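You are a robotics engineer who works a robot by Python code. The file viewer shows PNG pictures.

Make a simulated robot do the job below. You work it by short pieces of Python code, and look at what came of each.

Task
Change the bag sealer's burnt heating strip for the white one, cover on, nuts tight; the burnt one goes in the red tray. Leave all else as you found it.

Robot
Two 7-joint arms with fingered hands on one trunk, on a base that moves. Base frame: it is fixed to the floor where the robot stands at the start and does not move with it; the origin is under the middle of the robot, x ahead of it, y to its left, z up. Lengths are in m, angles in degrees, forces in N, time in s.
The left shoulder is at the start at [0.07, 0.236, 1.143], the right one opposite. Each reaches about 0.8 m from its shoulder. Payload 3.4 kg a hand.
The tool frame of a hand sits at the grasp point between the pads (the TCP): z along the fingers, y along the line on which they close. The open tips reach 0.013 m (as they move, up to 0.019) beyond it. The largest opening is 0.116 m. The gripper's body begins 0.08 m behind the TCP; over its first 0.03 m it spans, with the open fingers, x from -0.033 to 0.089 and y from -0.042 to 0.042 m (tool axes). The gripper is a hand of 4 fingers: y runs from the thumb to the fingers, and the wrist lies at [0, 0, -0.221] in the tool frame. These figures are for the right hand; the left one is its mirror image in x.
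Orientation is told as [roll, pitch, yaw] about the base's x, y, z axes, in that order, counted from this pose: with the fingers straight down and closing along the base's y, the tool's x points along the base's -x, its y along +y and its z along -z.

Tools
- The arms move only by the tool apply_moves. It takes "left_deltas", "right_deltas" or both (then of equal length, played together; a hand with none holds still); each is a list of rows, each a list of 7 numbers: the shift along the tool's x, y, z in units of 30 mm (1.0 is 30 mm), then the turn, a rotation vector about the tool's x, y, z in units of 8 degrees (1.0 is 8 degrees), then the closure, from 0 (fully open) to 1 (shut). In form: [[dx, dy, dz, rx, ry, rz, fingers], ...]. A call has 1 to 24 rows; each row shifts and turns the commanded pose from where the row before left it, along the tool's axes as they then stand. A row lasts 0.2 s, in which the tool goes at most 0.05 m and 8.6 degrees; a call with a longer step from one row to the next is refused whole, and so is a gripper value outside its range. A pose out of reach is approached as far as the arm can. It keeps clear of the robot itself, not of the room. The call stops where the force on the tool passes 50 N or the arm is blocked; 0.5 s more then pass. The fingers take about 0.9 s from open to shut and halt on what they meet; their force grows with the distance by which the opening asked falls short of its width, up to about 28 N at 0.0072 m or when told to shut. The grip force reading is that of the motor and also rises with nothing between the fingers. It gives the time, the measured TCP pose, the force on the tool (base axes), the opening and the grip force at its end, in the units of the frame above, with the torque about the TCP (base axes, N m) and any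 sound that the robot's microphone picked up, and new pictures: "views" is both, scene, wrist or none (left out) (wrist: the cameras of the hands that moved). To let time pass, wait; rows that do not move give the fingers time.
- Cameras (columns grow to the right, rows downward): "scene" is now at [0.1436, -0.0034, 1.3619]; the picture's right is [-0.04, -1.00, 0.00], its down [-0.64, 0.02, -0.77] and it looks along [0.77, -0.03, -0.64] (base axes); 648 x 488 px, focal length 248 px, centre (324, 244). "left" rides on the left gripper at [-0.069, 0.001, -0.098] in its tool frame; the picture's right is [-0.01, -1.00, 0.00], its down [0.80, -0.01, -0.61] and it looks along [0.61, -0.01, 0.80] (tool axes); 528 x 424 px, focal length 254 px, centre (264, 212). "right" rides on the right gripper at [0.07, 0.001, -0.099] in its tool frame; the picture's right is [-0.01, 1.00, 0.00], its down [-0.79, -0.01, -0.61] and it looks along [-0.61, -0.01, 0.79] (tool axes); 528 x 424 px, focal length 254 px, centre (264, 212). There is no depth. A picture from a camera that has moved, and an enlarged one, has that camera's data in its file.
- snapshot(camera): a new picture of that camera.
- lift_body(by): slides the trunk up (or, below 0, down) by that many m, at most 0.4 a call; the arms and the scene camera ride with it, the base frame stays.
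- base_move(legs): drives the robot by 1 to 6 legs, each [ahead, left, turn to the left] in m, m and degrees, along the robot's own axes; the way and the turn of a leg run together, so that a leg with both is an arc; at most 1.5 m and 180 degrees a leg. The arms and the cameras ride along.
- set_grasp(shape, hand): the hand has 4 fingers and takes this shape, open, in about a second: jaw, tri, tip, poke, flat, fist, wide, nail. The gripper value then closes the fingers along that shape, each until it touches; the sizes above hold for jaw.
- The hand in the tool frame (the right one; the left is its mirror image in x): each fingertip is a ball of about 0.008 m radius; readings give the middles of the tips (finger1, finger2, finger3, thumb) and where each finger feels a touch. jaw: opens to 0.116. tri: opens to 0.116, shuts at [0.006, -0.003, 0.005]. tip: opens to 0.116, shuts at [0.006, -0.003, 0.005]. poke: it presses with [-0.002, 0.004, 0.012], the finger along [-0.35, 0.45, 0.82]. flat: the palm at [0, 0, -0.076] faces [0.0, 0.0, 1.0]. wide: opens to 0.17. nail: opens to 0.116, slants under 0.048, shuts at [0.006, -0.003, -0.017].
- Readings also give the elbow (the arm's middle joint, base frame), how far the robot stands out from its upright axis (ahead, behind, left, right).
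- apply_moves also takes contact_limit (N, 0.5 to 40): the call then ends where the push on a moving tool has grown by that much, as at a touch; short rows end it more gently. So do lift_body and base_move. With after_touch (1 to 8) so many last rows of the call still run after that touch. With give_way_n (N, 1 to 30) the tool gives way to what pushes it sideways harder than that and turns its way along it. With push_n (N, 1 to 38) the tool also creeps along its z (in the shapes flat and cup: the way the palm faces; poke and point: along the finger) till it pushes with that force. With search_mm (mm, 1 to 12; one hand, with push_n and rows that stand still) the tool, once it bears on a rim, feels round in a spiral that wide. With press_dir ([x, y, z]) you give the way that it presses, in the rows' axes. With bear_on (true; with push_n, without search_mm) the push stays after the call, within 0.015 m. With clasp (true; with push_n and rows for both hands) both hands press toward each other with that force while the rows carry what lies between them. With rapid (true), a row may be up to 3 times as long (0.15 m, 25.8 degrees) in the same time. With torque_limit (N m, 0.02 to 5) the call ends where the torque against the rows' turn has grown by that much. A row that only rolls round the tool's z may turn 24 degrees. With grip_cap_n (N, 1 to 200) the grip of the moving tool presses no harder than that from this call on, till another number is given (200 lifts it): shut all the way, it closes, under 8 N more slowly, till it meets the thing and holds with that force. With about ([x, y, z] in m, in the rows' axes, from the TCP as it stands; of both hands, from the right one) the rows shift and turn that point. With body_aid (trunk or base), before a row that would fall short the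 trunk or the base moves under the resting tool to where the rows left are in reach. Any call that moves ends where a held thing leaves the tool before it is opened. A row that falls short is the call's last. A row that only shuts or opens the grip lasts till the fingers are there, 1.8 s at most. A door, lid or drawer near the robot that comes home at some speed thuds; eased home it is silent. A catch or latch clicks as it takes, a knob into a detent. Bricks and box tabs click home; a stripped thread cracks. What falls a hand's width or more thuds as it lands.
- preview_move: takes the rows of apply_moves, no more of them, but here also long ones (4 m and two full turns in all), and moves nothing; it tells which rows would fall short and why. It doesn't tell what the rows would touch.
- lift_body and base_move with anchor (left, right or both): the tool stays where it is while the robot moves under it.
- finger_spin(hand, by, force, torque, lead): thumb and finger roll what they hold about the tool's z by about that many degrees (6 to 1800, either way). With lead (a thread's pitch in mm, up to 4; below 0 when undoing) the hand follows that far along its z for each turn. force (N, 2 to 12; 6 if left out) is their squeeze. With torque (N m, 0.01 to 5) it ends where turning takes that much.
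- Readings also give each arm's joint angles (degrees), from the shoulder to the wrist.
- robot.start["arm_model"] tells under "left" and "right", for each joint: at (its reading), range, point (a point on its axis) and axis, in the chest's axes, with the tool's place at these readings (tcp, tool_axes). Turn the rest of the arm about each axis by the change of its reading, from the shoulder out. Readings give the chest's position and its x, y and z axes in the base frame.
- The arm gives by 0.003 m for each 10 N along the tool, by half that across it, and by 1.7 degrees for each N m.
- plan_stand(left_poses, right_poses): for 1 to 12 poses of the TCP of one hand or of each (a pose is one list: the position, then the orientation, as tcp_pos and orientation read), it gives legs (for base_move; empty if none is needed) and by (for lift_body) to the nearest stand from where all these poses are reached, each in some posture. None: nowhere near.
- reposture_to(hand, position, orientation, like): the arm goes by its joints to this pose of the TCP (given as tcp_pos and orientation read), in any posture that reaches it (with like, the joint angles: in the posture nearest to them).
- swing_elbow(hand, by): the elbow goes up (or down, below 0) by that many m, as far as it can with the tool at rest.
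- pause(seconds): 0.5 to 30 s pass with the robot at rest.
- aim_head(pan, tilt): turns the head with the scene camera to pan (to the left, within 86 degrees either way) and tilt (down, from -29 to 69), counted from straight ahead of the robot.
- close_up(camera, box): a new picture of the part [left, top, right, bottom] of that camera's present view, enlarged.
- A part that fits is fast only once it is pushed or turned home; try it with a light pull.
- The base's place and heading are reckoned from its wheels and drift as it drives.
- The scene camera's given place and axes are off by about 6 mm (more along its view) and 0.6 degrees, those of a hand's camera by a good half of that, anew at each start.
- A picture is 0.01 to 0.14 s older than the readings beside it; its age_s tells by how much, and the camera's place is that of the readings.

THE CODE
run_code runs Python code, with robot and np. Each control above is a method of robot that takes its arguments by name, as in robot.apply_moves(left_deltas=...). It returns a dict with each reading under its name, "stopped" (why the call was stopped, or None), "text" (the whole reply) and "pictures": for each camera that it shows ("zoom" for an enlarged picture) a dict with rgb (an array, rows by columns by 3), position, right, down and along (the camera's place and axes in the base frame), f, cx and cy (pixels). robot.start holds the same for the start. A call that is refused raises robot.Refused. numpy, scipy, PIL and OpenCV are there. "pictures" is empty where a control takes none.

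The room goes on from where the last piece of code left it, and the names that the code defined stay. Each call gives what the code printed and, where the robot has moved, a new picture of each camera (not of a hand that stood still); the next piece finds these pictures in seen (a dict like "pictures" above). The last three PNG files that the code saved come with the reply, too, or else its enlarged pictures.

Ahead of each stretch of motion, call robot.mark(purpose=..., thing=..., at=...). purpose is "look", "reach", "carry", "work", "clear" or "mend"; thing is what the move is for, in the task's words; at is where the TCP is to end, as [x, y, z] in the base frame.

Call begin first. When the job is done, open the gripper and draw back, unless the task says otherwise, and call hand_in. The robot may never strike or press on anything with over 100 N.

Request:
begin()

```text
The code runs in /workdir/runs/start0.
time: 0.0
left_tcp_pos: [0.3867, 0.1405, 1.0971]
left_orientation: [0.0, -0.1, 0.0]
left_wrist_force: [-1.0, -0.1, 0.4]
left_wrist_torque: [0.0, 0.05, -0.02]
left_opening: 0.1158
left_grip_force: 0.0
left_shape: jaw
left_fingertips: [[-0.019, 0.0658, 0.0046], [0.0195, 0.0662, 0.005], [0.0191, -0.0662, 0.0047], [-0.0187, -0.0663, 0.0042]]
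left_joint angles: [97.0, 41.3, -64.7, 112.0, -72.8, 115.2, -14.3]
left_elbow: [0.2901, 0.3956, 1.1831]
right_tcp_pos: [0.4375, -0.1831, 1.0793]
right_orientation: [0.0, 0.1, -0.1]
right_wrist_force: [-0.6, -0.4, -0.2]
right_wrist_torque: [0.03, 0.01, -0.01]
right_opening: 0.1159
right_grip_force: 0.0
right_shape: jaw
right_fingertips: [[0.0197, 0.0663, 0.005], [-0.0194, 0.0663, 0.0052], [-0.0191, -0.0663, 0.0047], [0.0195, -0.0662, 0.0055]]
right_joint angles: [93.5, 44.8, -65.6, 104.1, -80.5, 115.2, 151.9]
right_elbow: [0.2819, -0.4105, 1.1692]
trunk travel left (down, up): [-0.65, 0.29]
robot x, y, heading: [0.0005, 0.0025, -0.0]
stands out: [0.486, 0.263, 0.468, 0.484]
chest position: [0.0026, 0.0003, 1.1434]
chest axes: [[1.0, 0.0, -0.0028], [0.0, 1.0, 0.0001], [0.0028, -0.0001, 1.0]]
head pan, tilt: [-2.1, 39.4]
at 0 s; pictures: scene, right, left
```

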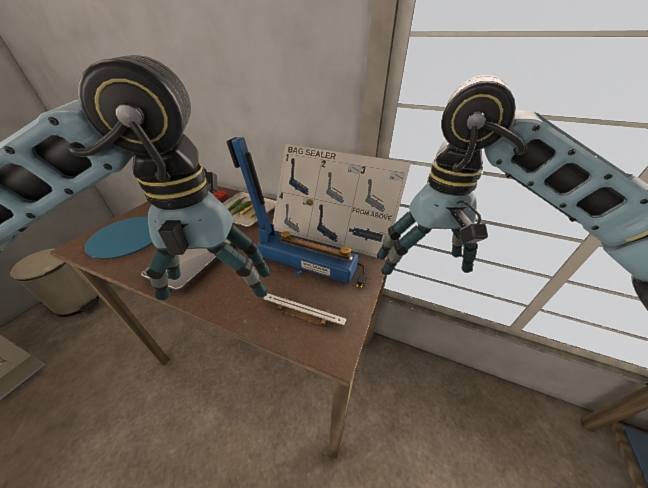

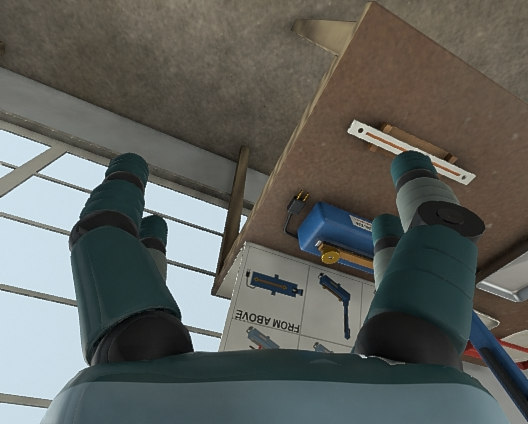

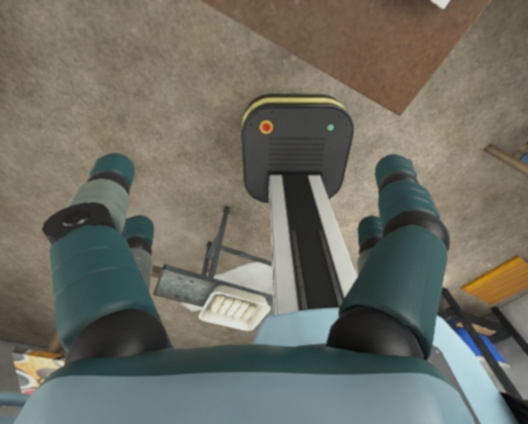

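```python
from PIL import Image
import os
def sv(p,name):
    Image.fromarray(np.asarray(p['rgb']).astype('uint8')).save(name)
def zoom(cam,box,name=None):
    r=robot.close_up(camera=cam,box=box)
    p=r['pictures']['zoom']
    if name: sv(p,name)
    return p
z1=zoom('scene',[270,135,414,265],'card.png')
z2=zoom('scene',[240,210,384,300],'sealer.png')
z3=zoom('scene',[250,270,370,350],'strip.png')
print({k:(v if k!='rgb' else v.shape) for k,v in z1.items()})
print(robot.start.keys())
print(robot.start['arm_model'])
```

```text
{'position': array([ 0.1436, -0.0034,  1.3619]), 'right': array([-0.0367, -0.9993,  0.    ]), 'down': array([-0.6369,  0.0234, -0.7706]), 'along': array([ 0.7701, -0.0283, -0.6373]), 'f': 930.6, 'cx': 256.4, 'cy': 409.2, 'age_s': 0.049, 'rgb': (488, 648, 3)}
dict_keys(['stopped', 'text', 'time', 'left_tcp_pos', 'left_orientation', 'left_wrist_force', 'left_wrist_torque', 'left_opening', 'left_grip_force', 'left_shape', 'left_fingertips', 'left_joint angles', 'left_elbow', 'right_tcp_pos', 'right_orientation', 'right_wrist_force', 'right_wrist_torque', 'right_opening', 'right_grip_force', 'right_shape', 'right_fingertips', 'right_joint angles', 'right_elbow', 'trunk travel left (down, up)', 'robot x, y, heading', 'stands out', 'chest position', 'chest axes', 'head pan, tilt', 'pictures', 'arm_model'])
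{'left': {'at': [97.02, 41.33, -64.74, 111.96, -72.77, 115.18, -14.34], 'range': [[-66.0, 170.0], [-23.0, 147.0], [-147.0, 147.0], [2.0, 144.0], [-164.0, 164.0], [-115.0, 115.0], [-172.0, 172.0]], 'point': [[0.0668, 0.1693, 0.0003], [0.0668, 0.2362, 0.0002], [0.1279, 0.2904, 0.0079], [0.286, 0.3974, 0.0402], [0.3331, 0.3225, 0.0895], [0.3788, 0.1416, 0.1776], [0.3792, 0.1416, 0.1226]], 'axis': [[0.0, -1.0, 0.0001], [-0.1249, 0.0001, 0.9922], [-0.7451, -0.6604, -0.0937], [0.3926, -0.3206, -0.862], [-0.2214, 0.8767, -0.4269], [0.9689, 0.2474, 0.0056], [-0.0058, 0.0003, 1.0]], 'slides': [False, False, False, False, False, False, False], 'tcp': [0.3801, 0.1415, -0.0438], 'tool_axes': [[-1.0, 0.0002, -0.0058], [0.0002, 1.0, -0.0003], [0.0058, -0.0003, -1.0]]}, 'right': {'at': [93.47, 44.83, -65.64, 104.09, -80.48, 115.21, 151.92], 'range': [[-66.0, 170.0], [-23.0, 147.0], [-147.0, 147.0], [2.0, 144.0], [-164.0, 164.0], [-115.0, 115.0], [-172.0, 172.0]], 'point': [[0.0668, -0.169, 0.0003], [0.0668, -0.2359, 0.0003], [0.1249, -0.2938, 0.004], [0.278, -0.4102, 0.0256], [0.3432, -0.3478, 0.0715], [0.4307, -0.183, 0.1598], [0.4309, -0.183, 0.1048]], 'axis': [[0.0, -1.0, 0.0001], [0.0632, -0.0001, -0.998], [0.7078, -0.705, 0.0449], [-0.3479, -0.2925, 0.8908], [0.424, 0.7983, 0.4277], [-0.8822, 0.4708, -0.0042], [0.0046, -0.0002, -1.0]], 'slides': [False, False, False, False, False, False, False], 'tcp': [0.4317, -0.1831, -0.0616], 'tool_axes': [[-1.0, 0.0001, -0.0046], [0.0001, 1.0, -0.0002], [0.0046, -0.0002, -1.0]]}}
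at 0 s; pictures: card.png, sealer.png, strip.png
```

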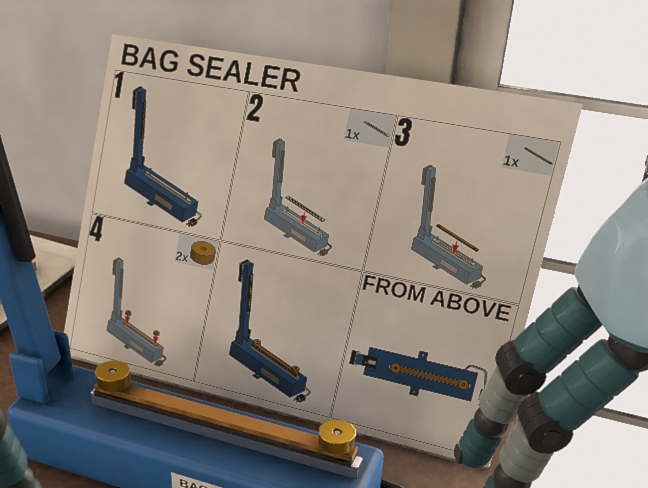

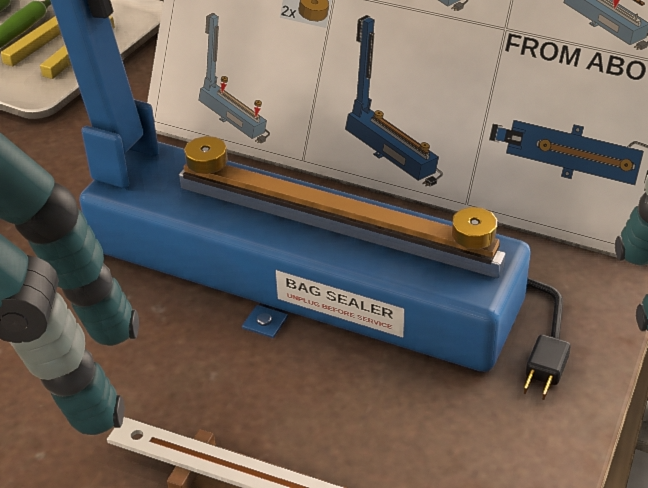

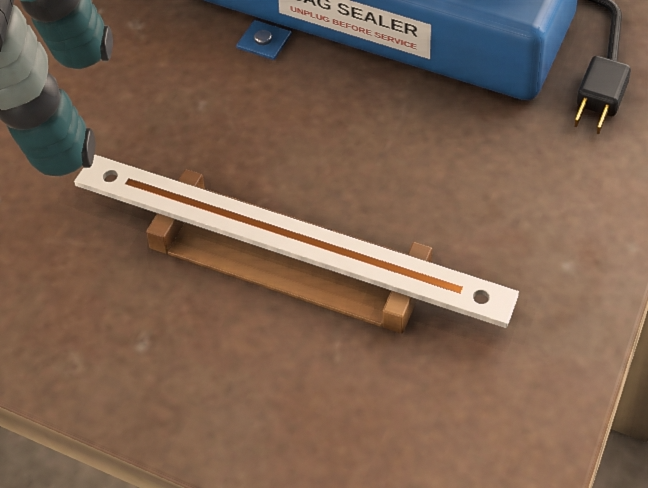

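```python
z=zoom('scene',[315,155,405,215],'card1.png')
z=zoom('scene',[275,190,365,255],'card2.png')
z=zoom('scene',[120,160,270,300],'trays.png')
```

```text
at 0 s; pictures: card1.png, card2.png, trays.png
```

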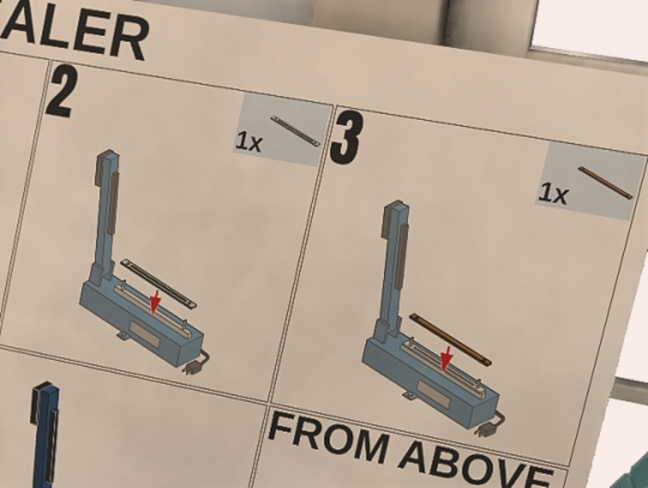

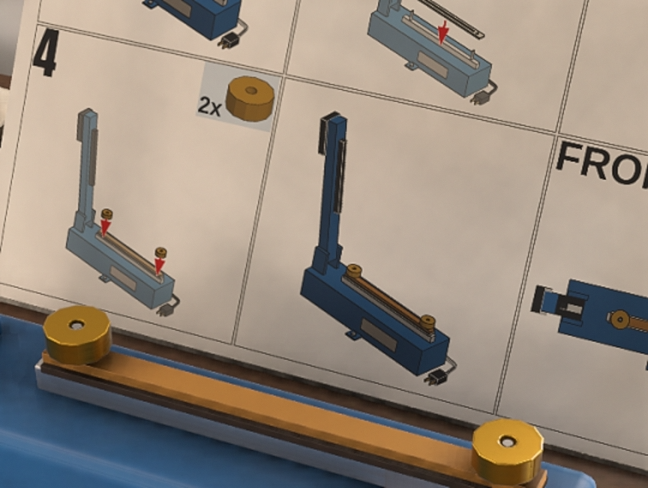

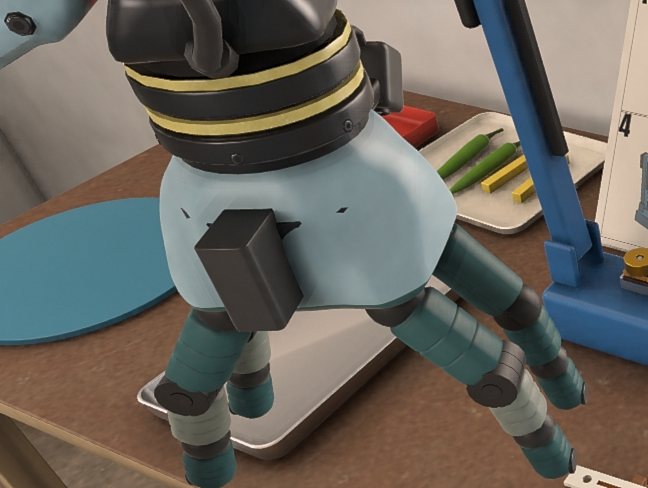

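```python
z=zoom('scene',[270,215,366,287],'a.png')
zr1=zoom('right',[280,180,400,290],'b.png')
zr2=zoom('right',[335,100,485,210],'c.png')
```

```text
at 0 s; pictures: a.png, b.png, c.png
```

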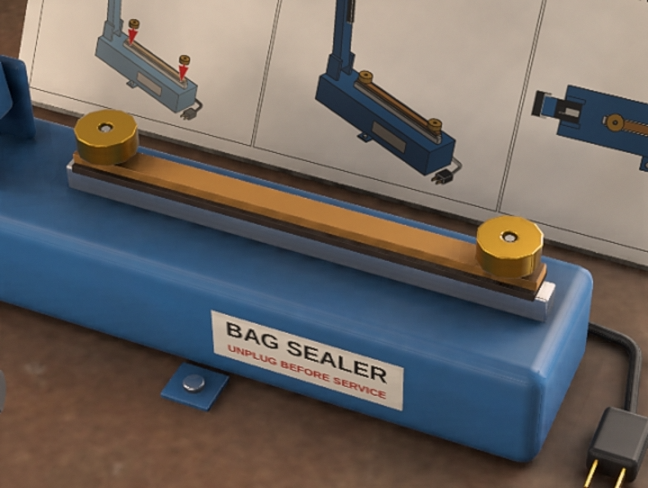

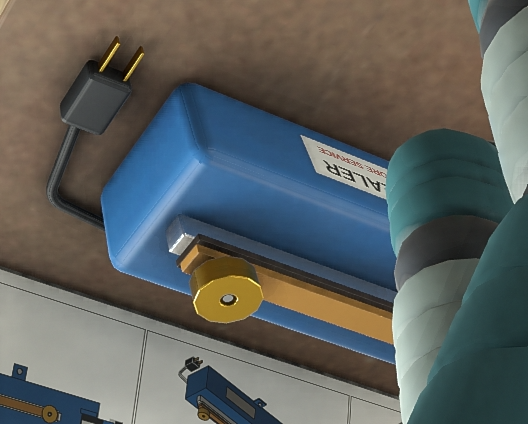

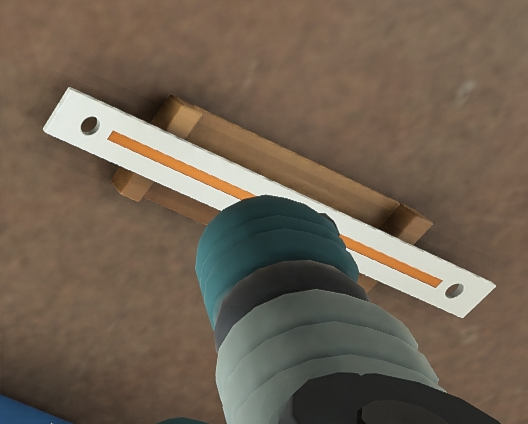

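```python
za=z
def ray(p,u,v):
    d=np.array(p['along'])+np.array(p['right'])*(u-p['cx'])/p['f']+np.array(p['down'])*(v-p['cy'])/p['f']
    return np.array(p['position'],float),d/np.linalg.norm(d)
def tri(*obs):
    A=np.zeros((3,3));b=np.zeros(3);rs=[]
    for p,u,v in obs:
        o,d=ray(p,u,v);M=np.eye(3)-np.outer(d,d);A+=M;b+=M@o;rs.append((o,M))
    X=np.linalg.solve(A,b)
    return X.round(4),[round(float(np.linalg.norm(M@(X-o))),4) for o,M in rs]
def onz(p,u,v,z):
    o,d=ray(p,u,v);return (o+d*(z-o[2])/d[2]).round(4)
def proj(p,X):
    d=np.array(X)-p['position'];w=d@p['along']
    return np.array([p['cx']+p['f']*(d@p['right'])/w,p['cy']+p['f']*(d@p['down'])/w])
print('nutR',tri((za,510,237),(zr1,228,298)))
print('holeR',tri((z3,481,296),(zr2,90,125)))
print('holeL',tri((z3,110,176),(zr2,454,290)))
print('plug tip',tri((z3,599,132),(zr1,117,38)),tri((z3,576,126),(zr1,141,48)))
S0=robot.start['pictures']['scene'];R0=robot.start['pictures']['right']
print('table corner',tri((S0,349,384),(R0,371,2)))
print(R0['position'],R0['along'])
```

```text
nutR (array([ 0.6565, -0.0818,  0.9133]), [0.0008, 0.0008])
holeR (array([ 0.487 , -0.0522,  0.8405]), [0.0005, 0.0005])
holeL (array([0.562 , 0.1226, 0.8376]), [0.0001, 0.0001])
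plug tip (array([ 0.5866, -0.1214,  0.8307]), [0.0003, 0.0003]) (array([ 0.5928, -0.1105,  0.8287]), [0.0004, 0.0004])
table corner (array([ 0.3528, -0.0621,  0.8125]), [0.0011, 0.0011])
[ 0.3669 -0.1803  1.178 ] [ 0.6054 -0.0051 -0.7959]
at 0 s; pictures: none, as the robot has not moved
```

```python
nutL=onz(za,105,128,0.912);nutR=onz(za,510,237,0.912)
print(nutL,nutR,np.linalg.norm(nutL-nutR),np.degrees(np.arctan2(*(nutL-nutR)[:2])))
for n,(u,v) in dict(c0=(349,381),c1=(50,251),c2=(385,268),redtray=(216,190),steel0=(142,274),steel1=(181,289),mat=(117,236),veg=(240,208),cardL=(274,226),cardR=(385,256)).items():
    print(n,onz(S0,u,v,0.82))
zl=zoom('scene',[205,125,305,265],'lever.png')
zl2=zoom('right',[400,230,528,424],'lever2.png')
sv(S0,'s0.png')
```

```text
[0.7394 0.09   0.912 ] [ 0.6592 -0.082   0.912 ] 0.1897789240142329 24.99865454718457
c0 [ 0.3548 -0.0626  0.82  ]
c1 [0.7954 0.882  0.82  ]
c2 [ 0.676  -0.2104  0.82  ]
redtray [1.2112 0.4606 0.82  ]
steel0 [0.6776 0.5219 0.82  ]
steel1 [0.6147 0.3818 0.82  ]
mat [0.8703 0.7092 0.82  ]
veg [1.0461 0.3132 0.82  ]
cardL [0.9115 0.1565 0.82  ]
cardR [ 0.7302 -0.2227  0.82  ]
at 0 s; pictures: lever.png, lever2.png, s0.png
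```

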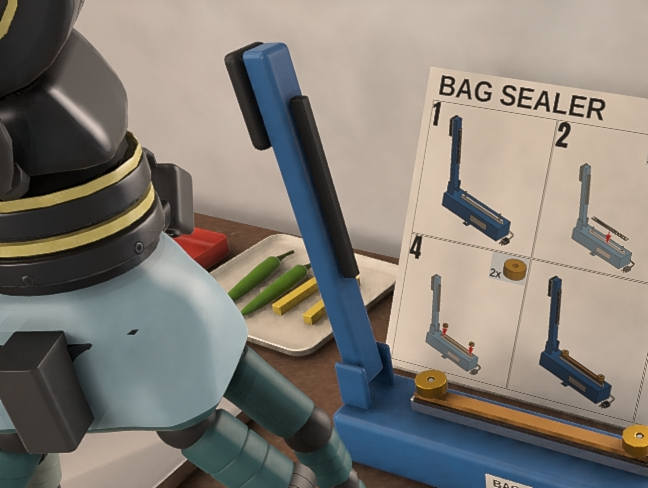

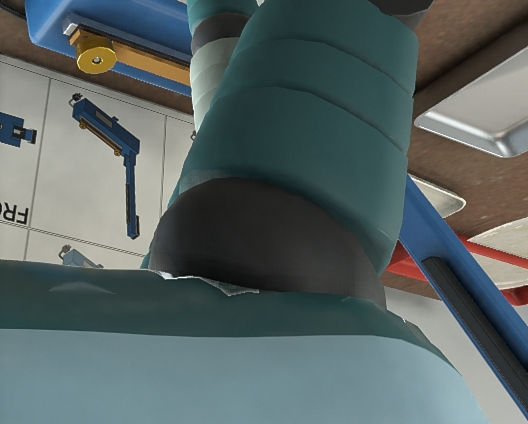

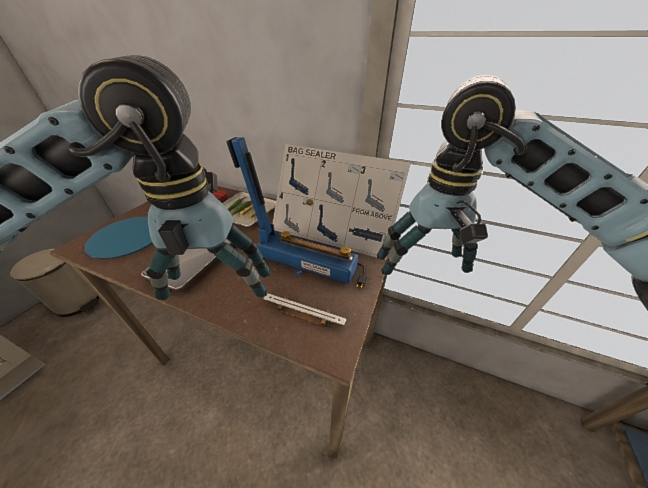

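```python
from scipy.spatial.transform import Rotation as Rot
from scipy.optimize import least_squares
c0=np.array([0.355,-0.063,0]);th=np.radians(-25)
N=np.array([np.cos(th),np.sin(th),0]);U=np.array([-np.sin(th),np.cos(th),0]);Z=np.array([0,0,1.])
def toT(X): d=np.array(X)-c0;return np.array([d@N,d@U,d[2]]).round(4)
def frT(n,u,z): return c0+N*n+U*u+Z*z
def onn(p,u,v,n):
    o,d=ray(p,u,v);t=(n-(o-c0)@N)/(d@N);return o+t*d
for nm,(u,v,n) in dict(top=(265,55,0.283),padtop=(305,97,0.283),padbot=(355,275,0.283),base=(372,375,0.283),cheek=(368,375,0.268),nut=(431,380,0.283)).items():
    print(nm,toT(onn(zl,u,v,n)))
print('tray rim R cam',toT(onz(zl2,468,238,0.84)),toT(onz(zl2,400,270,0.84)),'scene',toT(onz(zl,228,235,0.84)),toT(onz(zl,200,228,0.84)))
AM=robot.start['arm_model']
def fk(hand,q):
    m=AM[hand];R=np.eye(3);t=np.zeros(3);pts=[]
    for i in range(7):
        a=np.array(m['axis'][i]);a=a/np.linalg.norm(a);p=np.array(m['point'][i])
        pts.append(R@p+t)
        Ri=Rot.from_rotvec(a*np.radians(q[i]-m['at'][i])).as_matrix()
        t=R@(p-Ri@p)+t;R=R@Ri
    return R@np.array(m['tcp'])+t,R@np.array(m['tool_axes']).T,pts
R0m=np.diag([-1.,1,-1])
def ori2R(o): return Rot.from_euler('xyz',o,degrees=True).as_matrix()@R0m
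def R2ori(R): return Rot.from_matrix(R@R0m).as_euler('xyz',degrees=True)
def ik(hand,p,R,q0=None):
    m=AM[hand];q0=np.array(m['at'] if q0 is None else q0,float);rg=np.array(m['range'],float)
    q0=np.clip(q0,rg[:,0]+1,rg[:,1]-1)
    def f(q):
        P,Rq,_=fk(hand,q)
        return np.r_[(P-p)*1000,Rot.from_matrix(Rq@R.T).as_rotvec()*300,(q-q0)*0.003]
    s=least_squares(f,q0,bounds=(rg[:,0],rg[:,1]))
    return s.x.round(0),round(float(np.linalg.norm(s.fun[:6])),1),fk(hand,s.x)[2][3].round(3)
for h in (1.143,1.25,1.33):
  for rn,ru in ((-0.2,0.25),):
    print(h,rn,ru)
    for hand,n,u,zz,yaw in (('right',.283,.111,.905,90),('right',.283,.301,.905,90),('right',.283,.301,1.0,90),('right',.16,.03,.83,90),('left',.283,.206,.9,90),('left',.283,.206,.9,-90),('left',.12,.16,.84,90)):
        print(' ',hand,n,u,zz,yaw,ik(hand,np.array([n-rn,u-ru,zz-h]),ori2R([0,0,yaw])))
print(toT([0.487,-0.0522,0.84]),toT([0.562,0.1226,0.84]))
```

```text
top [0.283  0.4052 1.1689]
padtop [0.283  0.3771 1.1433]
padbot [0.283  0.3609 1.0013]
base [0.283  0.3616 0.8994]
cheek [0.268  0.3539 0.912 ]
nut [0.283  0.3002 0.912 ]
tray rim R cam [0.4213 0.7627 0.84  ] [0.5167 0.7601 0.84  ] scene [0.5279 0.7417 0.84  ] [0.5291 0.7874 0.84  ]
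1.143 -0.2 0.25
  right 0.283 0.111 0.905 90 (array([ 81.,  38., -81.,  96., -97.,  94.,  58.]), 0.0, array([ 0.298, -0.381, -0.033]))
  right 0.283 0.301 0.905 90 (array([ 84.,   2., -85.,  70., -97.,  92.,  67.]), 0.0, array([ 0.34 , -0.218, -0.025]))
  right 0.283 0.301 1.0 90 (array([ 92.,   1., -79.,  68., -92., 102.,  67.]), 0.0, array([ 0.34 , -0.212,  0.018]))
  right 0.16 0.03 0.83 90 (array([  71.,   66.,  -89.,  128., -106.,   82.,   63.]), 0.0, array([ 0.198, -0.474, -0.043]))
  left 0.283 0.206 0.9 90 (array([ 82.,   4., -83.,  71., -99.,  93.,  67.]), 0.0, array([ 0.339,  0.225, -0.034]))
  left 0.283 0.206 0.9 -90 (array([  85.,    4.,  -88.,   71.,  -95.,   90., -112.]), 0.0, array([ 0.341,  0.226, -0.022]))
  left 0.12 0.16 0.84 90 (array([  67.,    1.,  -86.,   98., -113.,   97.,   95.]), 0.0, array([ 0.319,  0.214, -0.106]))
1.25 -0.2 0.25
  right 0.283 0.111 0.905 90 (array([  73.,   36.,  -90.,   91., -104.,   81.,   57.]), 0.0, array([ 0.295, -0.373, -0.068]))
  right 0.283 0.301 0.905 90 (array([  75.,    0.,  -92.,   64., -103.,   81.,   65.]), 0.0, array([ 0.331, -0.208, -0.072]))
  right 0.283 0.301 1.0 90 (array([ 83.,   2., -86.,  70., -98.,  91.,  67.]), 0.0, array([ 0.339, -0.218, -0.031]))
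  right 0.16 0.03 0.83 90 (array([  65.,   59., -101.,  116., -117.,   68.,   64.]), 0.0, array([ 0.214, -0.456, -0.073]))
  left 0.283 0.206 0.9 90 (array([  71.,    1.,  -87.,   65., -108.,   84.,   64.]), 0.0, array([ 0.326,  0.214, -0.088]))
  left 0.283 0.206 0.9 -90 (array([  76.,    1.,  -95.,   65., -100.,   79., -115.]), 0.0, array([ 0.332,  0.214, -0.068]))
  left 0.12 0.16 0.84 90 (array([  53.,    1.,  -90.,   88., -127.,   88.,   88.]), 0.0, array([ 0.286,  0.212, -0.163]))
1.33 -0.2 0.25
  right 0.283 0.111 0.905 90 (array([  67.,   31.,  -95.,   82., -108.,   71.,   54.]), 0.0, array([ 0.295, -0.354, -0.097]))
  right 0.283 0.301 0.905 90 (array([  67.,   -5.,  -96.,   51., -106.,   73.,   60.]), 0.0, array([ 0.315, -0.184, -0.107]))
  right 0.283 0.301 1.0 90 (array([  76.,    1.,  -91.,   65., -102.,   83.,   65.]), 0.0, array([ 0.333, -0.211, -0.066]))
  right 0.16 0.03 0.83 90 (array([  60.,   51., -107.,  103., -122.,   57.,   64.]), 0.0, array([ 0.23 , -0.432, -0.102]))
  left 0.283 0.206 0.9 90 (array([  64.,   -3.,  -91.,   52., -112.,   75.,   59.]), 0.0, array([ 0.31 ,  0.191, -0.12 ]))
  left 0.283 0.206 0.9 -90 (array([  68.,   -4.,  -99.,   52., -103.,   71., -120.]), 0.0, array([ 0.317,  0.189, -0.104]))
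  left 0.12 0.16 0.84 90 (array([  46.,   -2.,  -93.,   75., -133.,   79.,   83.]), 0.0, array([ 0.262,  0.199, -0.19 ]))
[0.1151 0.0656 0.84  ] [0.1092 0.2557 0.84  ]
at 0 s; pictures: none, as the robot has not moved
```

```python
zh1=zoom('scene',[110,150,290,305],'lh.png')
zh2=zoom('scene',[360,140,520,285],'rh.png')
P=np.array(robot.start['left_tcp_pos']);R=ori2R(robot.start['left_orientation'])
for t in robot.start['left_fingertips']: print(proj(zh1,P+R@np.array(t)))
P=np.array(robot.start['right_tcp_pos']);R=ori2R(robot.start['right_orientation'])
for t in robot.start['right_fingertips']: print(proj(zh2,P+R@np.array(t)))
```

```text
[249.02347351 392.60612303]
[210.96100016 458.43821345]
[518.48588984 448.42480364]
[530.9659307  385.00721293]
[150.1250633  442.80129805]
[132.14050938 388.09263746]
[387.26612406 381.72692669]
[422.9059474  436.27186416]
at 0 s; pictures: lh.png, rh.png
```

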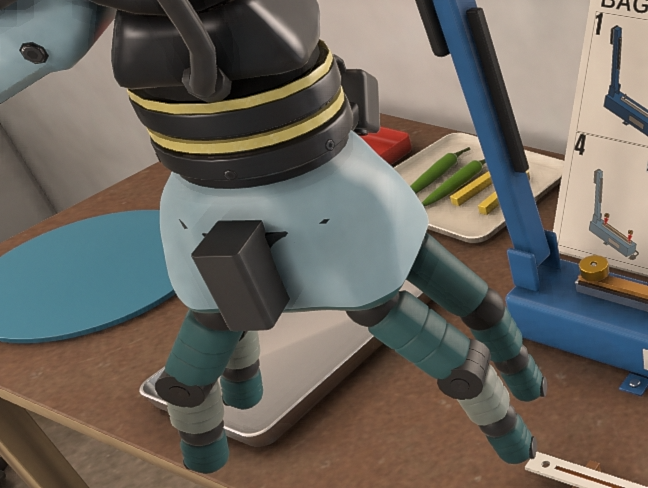

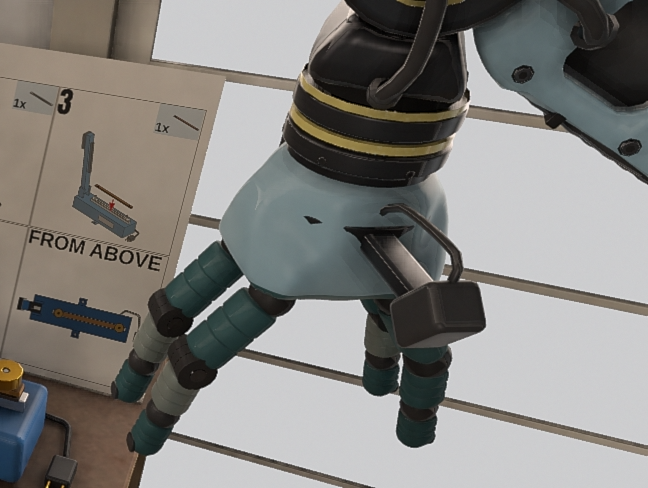

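```python
tgt=frT(-0.235,0.25,0)[:2]-np.array([0.0005,0.0025]);t=np.radians(-25)
V=np.array([[np.sin(t),-(1-np.cos(t))],[1-np.cos(t),np.sin(t)]])/t
leg=np.linalg.solve(V,tgt);print(tgt,leg)
robot.mark(purpose="reach",thing="bag sealer",at=frT(0.2,0.07,1.08).round(3).tolist())
r=robot.base_move(legs=[[float(leg[0]),float(leg[1]),-25.0]])
print(r['text'])
```

```text
[0.24717224 0.26039224] [0.18642945 0.31017244]
time: 2.7
left_tcp_pos: [0.6591, 0.2242, 1.0973]
left_orientation: [0.0, 0.2, -24.4]
left_wrist_force: [0.4, 0.5, 0.3]
left_wrist_torque: [0.06, 0.0, 0.0]
left_opening: 0.1158
left_grip_force: 0.0
left_shape: jaw
left_fingertips: [[-0.019, 0.0658, 0.0046], [0.0195, 0.0662, 0.005], [0.0191, -0.0662, 0.0047], [-0.0187, -0.0663, 0.0042]]
left_joint angles: [97.0, 41.3, -64.7, 111.8, -72.8, 115.2, -14.4]
left_elbow: [0.6759, 0.4982, 1.1793]
right_tcp_pos: [0.5726, -0.0933, 1.0787]
right_orientation: [0.1, 0.1, -24.5]
right_wrist_force: [0.9, 0.6, 0.0]
right_wrist_torque: [-0.02, 0.01, 0.02]
right_opening: 0.1159
right_grip_force: 0.2
right_shape: jaw
right_fingertips: [[0.0197, 0.0663, 0.005], [-0.0194, 0.0663, 0.0052], [-0.0191, -0.0663, 0.0047], [0.0195, -0.0662, 0.0055]]
right_joint angles: [93.4, 44.8, -65.7, 104.0, -80.5, 115.2, 151.9]
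right_elbow: [0.3395, -0.2385, 1.168]
trunk travel left (down, up): [-0.65, 0.29]
robot x, y, heading: [0.2461, 0.2528, -24.3]
stands out: [0.487, 0.263, 0.468, 0.483]
chest position: [0.2518, 0.253, 1.1436]
chest axes: [[0.911, -0.4125, -0.0031], [0.4125, 0.911, -0.0004], [0.003, -0.0009, 1.0]]
head pan, tilt: [-2.1, 39.4]
at 3 s; pictures: scene, right, left
```

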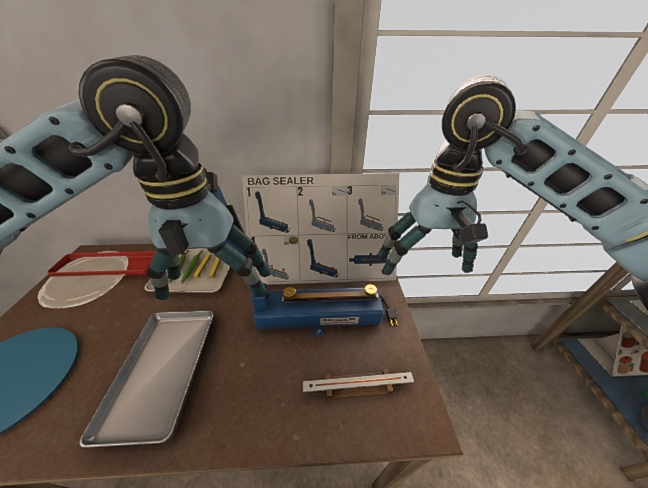

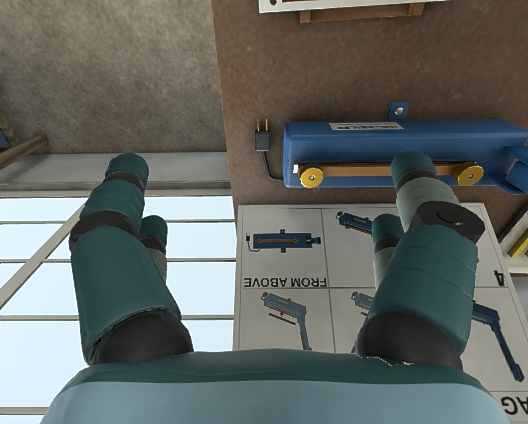

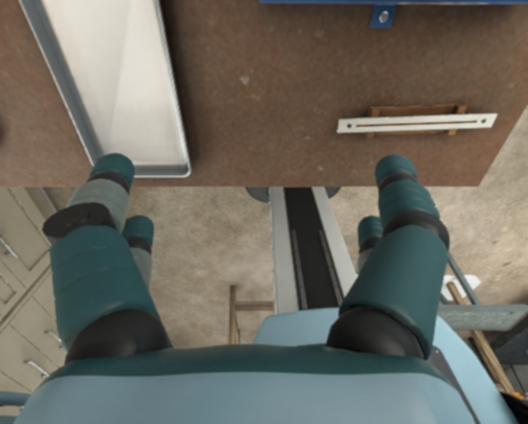

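```python
S1=seen['scene'];R1=seen['right'];L1=seen['left']
zt=zoom('scene',[25,225,185,325],'tray.png')
zs=zoom('scene',[272,255,392,345],'seal.png')
zq=zoom('right',[280,140,500,220],'sealr.png')
```

```text
at 3 s; pictures: tray.png, seal.png, sealr.png
```

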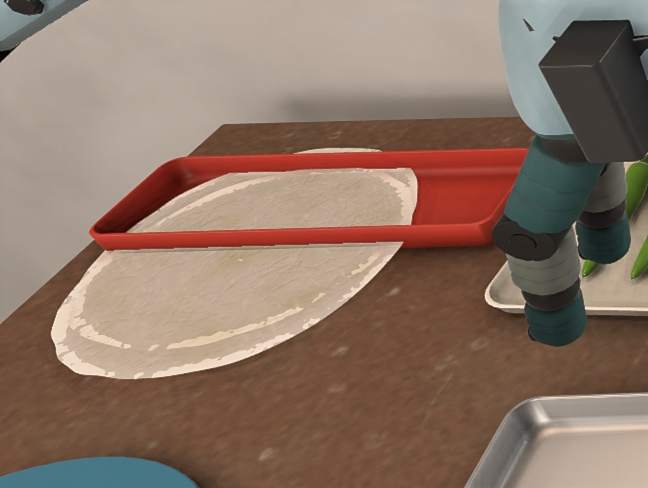

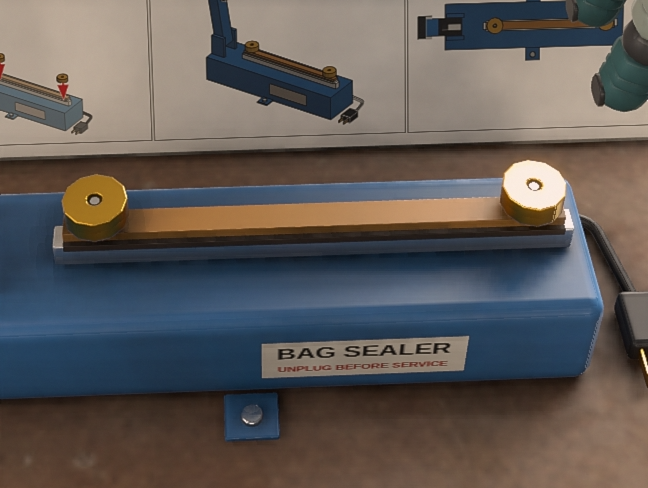

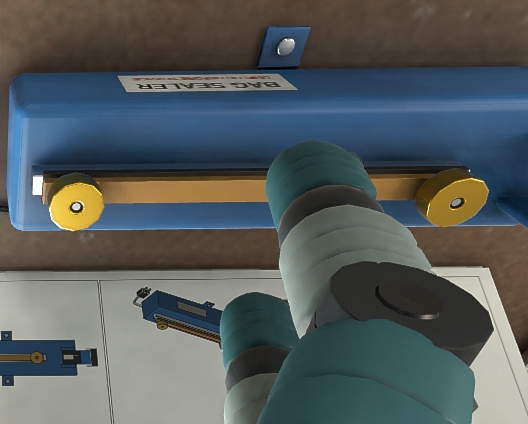

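```python
def big(p,box,name,s=3):
    im=Image.fromarray(np.asarray(p['rgb']).astype('uint8')).crop(box);im=im.resize((im.width*s,im.height*s),Image.BICUBIC);im.save(name)
zsR=zoom('scene',[345,272,399,312],'sR.png')
zqR=zoom('right',[280,150,346,203],'qR.png')
zqL=zoom('right',[438,148,504,201],'qL.png')
print(zsR['f'],zqR['f'])
```

```text
2974.9 2036.1
at 3 s; pictures: sR.png, qR.png, qL.png
```

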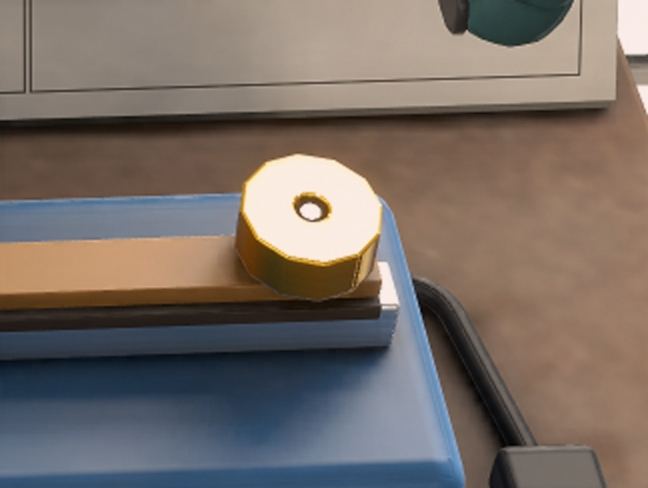

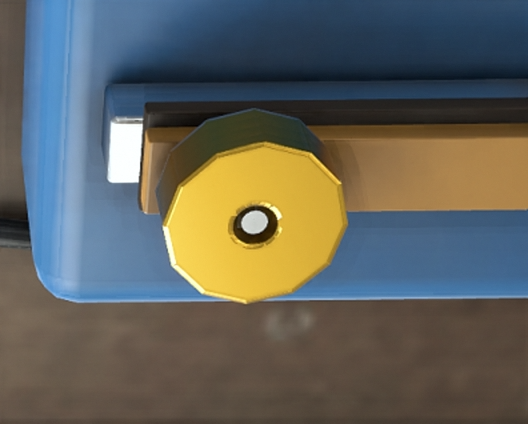

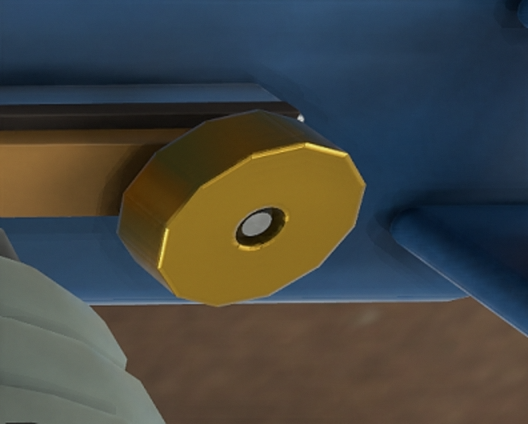

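```python
nR,e=tri((zsR,311,207),(zqR,255,224));print(nR,e,toT(nR))
nL,e=tri((zs,95,198),(zqL,261,228));print(nL,e,toT(nL))
for zz in (0.905,0.91,0.915):
    a=onz(zqR,255,224,zz);b=onz(zqL,261,228,zz);print('R',zz,toT(a),toT(b),np.linalg.norm(a-b))
    a=onz(zsR,311,207,zz);b=onz(zs,95,198,zz);print('S',zz,toT(a),toT(b),np.linalg.norm(a-b))
print('dia',np.linalg.norm(onz(zqR,163,227,.911)-onz(zqR,348,223,.911)))
zw=zoom('scene',[295,340,425,430],'w.png')
zwl=zoom('left',[330,70,510,170],'wl.png')
```

```text
[ 0.6692 -0.0746  0.9127] [0.0006, 0.0006] [0.2897 0.1223 0.9127]
[0.7481 0.0974 0.9107] [0.0006, 0.0006] [0.2885 0.3115 0.9107]
R 0.905 [0.2947 0.1243 0.905 ] [0.2924 0.3173 0.905 ] 0.1930312409948193
S 0.905 [0.2954 0.12   0.905 ] [0.2925 0.3122 0.905 ] 0.19220593123002214
R 0.91 [0.2919 0.1232 0.91  ] [0.2896 0.3127 0.91  ] 0.18949746700154071
S 0.91 [0.2912 0.1213 0.91  ] [0.2883 0.3114 0.91  ] 0.19010402415519773
R 0.915 [0.289  0.1221 0.915 ] [0.2868 0.3081 0.915 ] 0.18600486552775977
S 0.915 [0.287  0.1227 0.915 ] [0.2842 0.3106 0.915 ] 0.18791085652510872
dia 0.027587859648765804
at 3 s; pictures: w.png, wl.png
```

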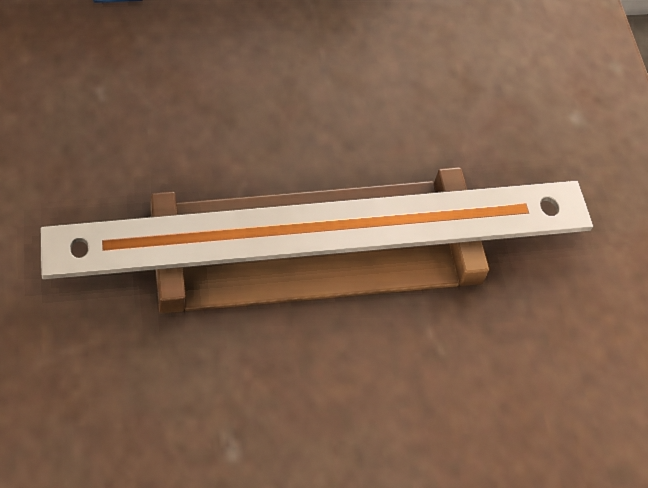

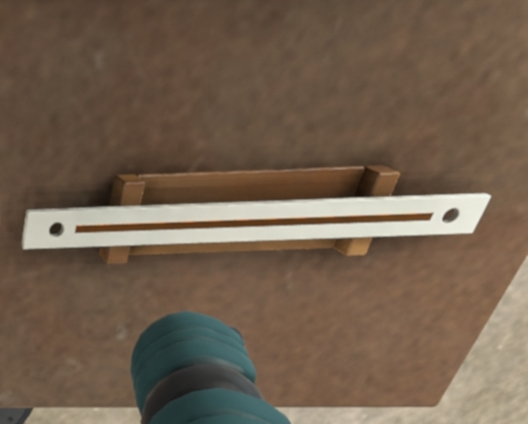

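```python
th=np.radians(-24.3);N=np.array([np.cos(th),np.sin(th),0]);U=np.array([-np.sin(th),np.cos(th),0])
c0=np.array([0.6705,-0.0755,0])   # right post; n ahead, u to the left
YAW=-24.3
last=r
def upd(r):
    global last
    last=r;return r
def pose(hand): return np.array(last[hand+'_tcp_pos'],float),ori2R(last[hand+'_orientation'])
def Ry(y,roll=0,pitch=0): return ori2R([roll,pitch,YAW+y])
def show(r,hands=('right',)):
    print('t',r['time'],'stopped',r['stopped'])
    for h in hands:
        print(h,'T',toT(r[h+'_tcp_pos']),'ori',r[h+'_orientation'],'F',r[h+'_wrist_force'],'M',r[h+'_wrist_torque'],'open',r[h+'_opening'],'grip',r[h+'_grip_force'])
        print('   tips',r[h+'_fingertips'],'q',r[h+'_joint angles'])
    for k in r:
        if any(s in k for s in('touch','sound','mean','roll','feel','search','heard')): print('  ',k,r[k])
def ease(n,k=0.25):
    t=(np.arange(n)+0.5)/n;v=np.minimum(1,np.minimum(t,1-t)/k);s=np.cumsum(v);return s/s[-1]
def path(p0,R0,pts,R1,n,c0_,c1,rnd=0.03,rspan=(0,1),cspan=(0,1),k=0.25):
    P=[np.array(p0,float)]+[np.array(p,float) for p in pts];Q=[P[0]]
    for i in range(1,len(P)-1):
        a=P[i-1]-P[i];b=P[i+1]-P[i];la,lb=np.linalg.norm(a),np.linalg.norm(b)
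        A=P[i]+a/la*min(rnd,la*(1 if i==1 else .5)*.9);B=P[i]+b/lb*min(rnd,lb*(1 if i==len(P)-2 else .5)*.9)
        for t in np.linspace(0,1,12): Q.append((1-t)**2*A+2*t*(1-t)*P[i]+t*t*B)
    Q.append(P[-1]);Q=np.array(Q);L=np.r_[0,np.cumsum(np.linalg.norm(np.diff(Q,axis=0),axis=1)+1e-9)];L/=L[-1]
    rv=Rot.from_matrix(R0.T@R1).as_rotvec();out=[]
    for s in ease(n,k):
        p=np.array([np.interp(s,L,Q[:,j]) for j in range(3)])
        sr=np.clip((s-rspan[0])/(rspan[1]-rspan[0]),0,1);sc=np.clip((s-cspan[0])/(cspan[1]-cspan[0]),0,1)
        out.append((p,R0@Rot.from_rotvec(rv*sr).as_matrix(),c0_+(c1-c0_)*sc))
    return out
def rows(p0,R0,seq):
    out=[];p,R=p0,R0
    for q,Rq,c in seq:
        out.append([*map(float,R.T@(q-p)/0.03),*map(float,np.degrees(Rot.from_matrix(R.T@Rq).as_rotvec())/8),float(np.clip(c,0,1))]);p,R=q,Rq
    return out
CL={'left':0.0,'right':0.0}
def plan(hand,pts,R1=None,n=8,c=None,**kw):
    p0,R0=pose(hand);R1=R0 if R1 is None else R1;c=CL[hand] if c is None else c
    return rows(p0,R0,path(p0,R0,pts,R1,n,CL[hand],c,**kw))
def go(left=None,right=None,**kw):
    a={}
    if left is not None: a['left_deltas']=left
    if right is not None: a['right_deltas']=right
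    r=upd(robot.apply_moves(**a,**kw))
    if left is not None: CL['left']=left[-1][6]
    if right is not None: CL['right']=right[-1][6]
    return r
def cl(w): return 1-w/0.116
hov=frT(0,-0.006,0.975)
rr=plan('right',[hov],Ry(90),n=15,c=cl(0.052))
ll=plan('left',[frT(-0.16,0.31,1.04)],Ry(90),n=15,c=cl(0.06))
print(np.abs(np.array(rr)).max(0),np.abs(np.array(ll)).max(0))
print(toT(last['left_tcp_pos']),toT(last['right_tcp_pos']))
print(robot.preview_move(left_deltas=ll,right_deltas=rr)['text'])
robot.mark(purpose="reach",thing="right nut",at=hov.round(3).tolist())
r=upd(robot.set_grasp(shape='tip',hand='right'));show(r)
rr=plan('right',[hov],Ry(90),n=15,c=cl(0.052))
r=go(left=ll,right=rr);show(r,('right','left'))
```

```text
[2.84865439e-01 1.75367185e-01 3.06650478e-01 1.74357690e-03
 3.04311885e-06 1.00074006e+00 5.51724138e-01] [0.0884722  0.14531414 0.16969875 0.00174468 0.00174164 0.99962907
 0.48275862]
[-0.1337  0.2685  1.0973] [-0.0819 -0.0565  1.0787]
every row is in reach
left fingertips at the last pose, as now bent (base frame): [[0.599, 0.317, 1.035], [0.583, 0.283, 1.035], [0.704, 0.229, 1.035], [0.719, 0.263, 1.035]]
right fingertips at the last pose, as now bent (base frame): [[0.598, -0.071, 0.971], [0.613, -0.036, 0.971], [0.734, -0.09, 0.971], [0.718, -0.125, 0.971]]
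t 3.6 stopped None
right T [-0.0834 -0.0575  1.0783] ori [0.1, 0.1, -24.5] F [-0.3, -0.2, -1.1] M [0.02, 0.0, 0.03] open 0.1159 grip 0.0
   tips [[0.0197, 0.0663, 0.005], [-0.0194, 0.0663, 0.0052], [-0.0191, -0.0663, 0.0047], [0.0195, -0.0662, 0.0055]] q [93.4, 44.8, -65.6, 104.1, -80.4, 115.2, 151.9]
t 7.9 stopped None
right T [-0.0016 -0.0062  0.9752] ori [0.0, 0.2, 65.8] F [-0.3, 0.8, 0.6] M [-0.01, 0.0, -0.02] open 0.0525 grip 0.0
   tips [[0.0191, 0.0339, 0.0051], [-0.0188, 0.0339, 0.0055], [-0.0191, -0.0339, 0.0049], [0.0184, -0.0339, 0.0038]] q [93.1, 32.3, -84.7, 86.1, -88.1, 97.2, 53.9]
left T [-0.1616  0.3095  1.0415] ori [-0.1, 0.1, 65.8] F [0.4, -0.2, 0.8] M [0.02, 0.02, -0.03] open 0.0596 grip 0.1
   tips [[-0.0187, 0.0381, 0.005], [0.0185, 0.0383, 0.0049], [0.0191, -0.0385, 0.0049], [-0.0182, -0.0374, 0.0055]] q [111.8, 58.3, -89.0, 126.2, -69.3, 98.7, 69.8]
at 8 s; pictures: scene, right, left
```

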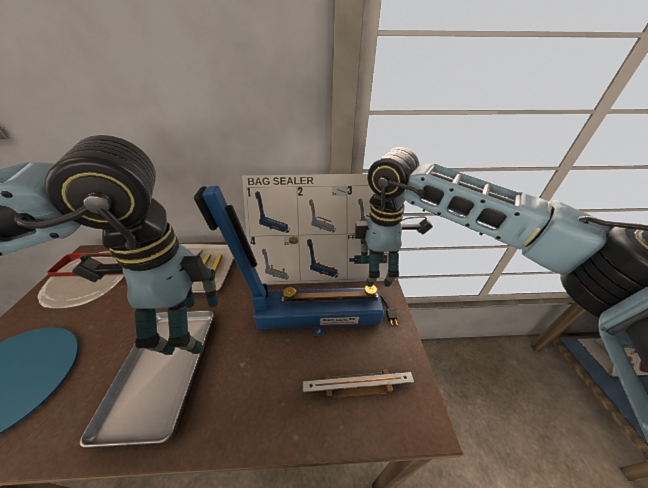

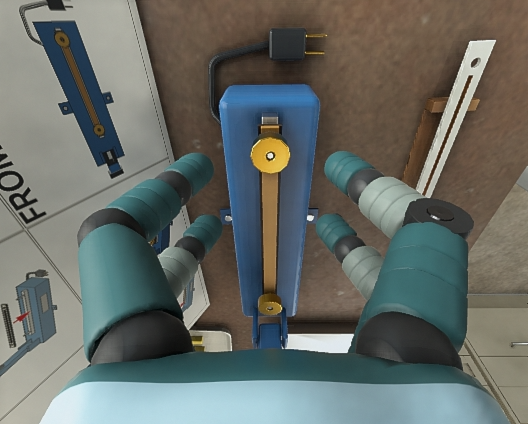

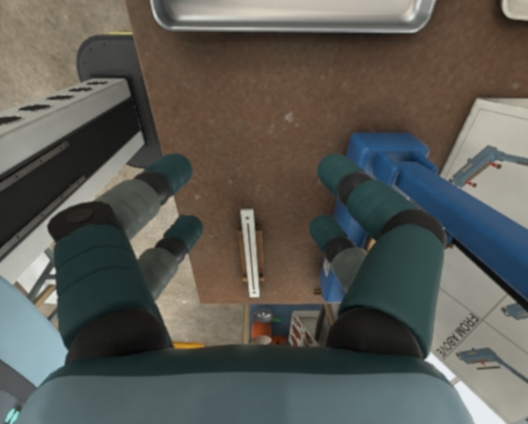

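```python
print(r['text'])
S2=seen['scene'];R2=seen['right'];L2=seen['left']
zh=zoom('scene',[330,190,470,310],'rh.png')
zn2=zoom('right',[226,105,314,185],'n2.png')
zn2L=zoom('right',[226,270,314,341],'n2L.png')
```

```text
time: 7.9
left_tcp_pos: [0.6506, 0.2731, 1.0415]
left_orientation: [-0.1, 0.1, 65.8]
left_wrist_force: [0.4, -0.2, 0.8]
left_wrist_torque: [0.02, 0.02, -0.03]
left_opening: 0.0596
left_grip_force: 0.1
left_shape: jaw
left_fingertips: [[-0.0187, 0.0381, 0.005], [0.0185, 0.0383, 0.0049], [0.0191, -0.0385, 0.0049], [-0.0182, -0.0374, 0.0055]]
left_joint angles: [111.8, 58.3, -89.0, 126.2, -69.3, 98.7, 69.8]
left_elbow: [0.6404, 0.5752, 1.2052]
right_tcp_pos: [0.6665, -0.0805, 0.9752]
right_orientation: [0.0, 0.2, 65.8]
right_wrist_force: [-0.3, 0.8, 0.6]
right_wrist_torque: [-0.01, 0.0, -0.02]
right_opening: 0.0525
right_grip_force: 0.0
right_shape: tip
right_fingertips: [[0.0191, 0.0339, 0.0051], [-0.0188, 0.0339, 0.0055], [-0.0191, -0.0339, 0.0049], [0.0184, -0.0339, 0.0038]]
right_joint angles: [93.1, 32.3, -84.7, 86.1, -88.1, 97.2, 53.9]
right_elbow: [0.3886, -0.2018, 1.1587]
left joints allow a turn about the tool's z of: [240.0, -100.0]
right joints allow a turn about the tool's z of: [120.0, -220.0]
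trunk travel left (down, up): [-0.65, 0.29]
robot x, y, heading: [0.2461, 0.2528, -24.3]
stands out: [0.585, 0.263, 0.515, 0.425]
chest position: [0.2526, 0.2531, 1.1441]
chest axes: [[0.9109, -0.4126, -0.0028], [0.4126, 0.9109, -0.0003], [0.0027, -0.0009, 1.0]]
head pan, tilt: [-2.1, 39.4]
at 8 s; pictures: rh.png, n2.png, n2L.png
```

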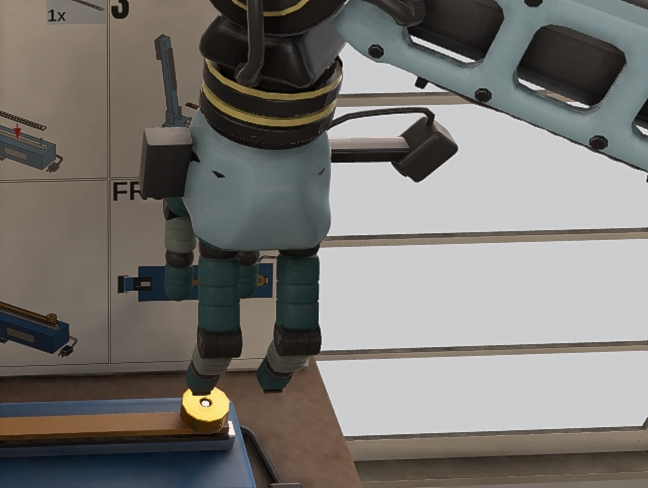

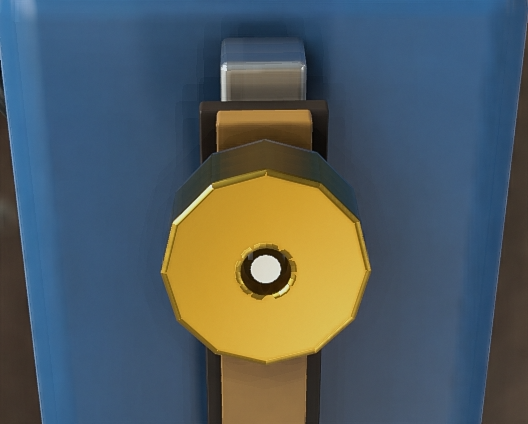

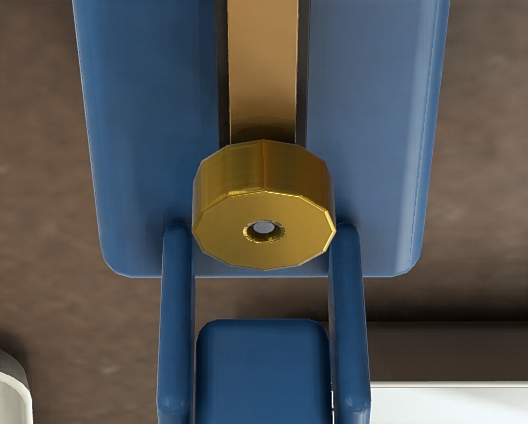

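```python
zw2=zoom('right',[430,25,518,96],'w2.png')
zwl2=zoom('left',[194,200,318,300],'wl2.png')
zf=zoom('right',[160,125,380,275],'f.png')
```

```text
at 8 s; pictures: w2.png, wl2.png, f.png
```

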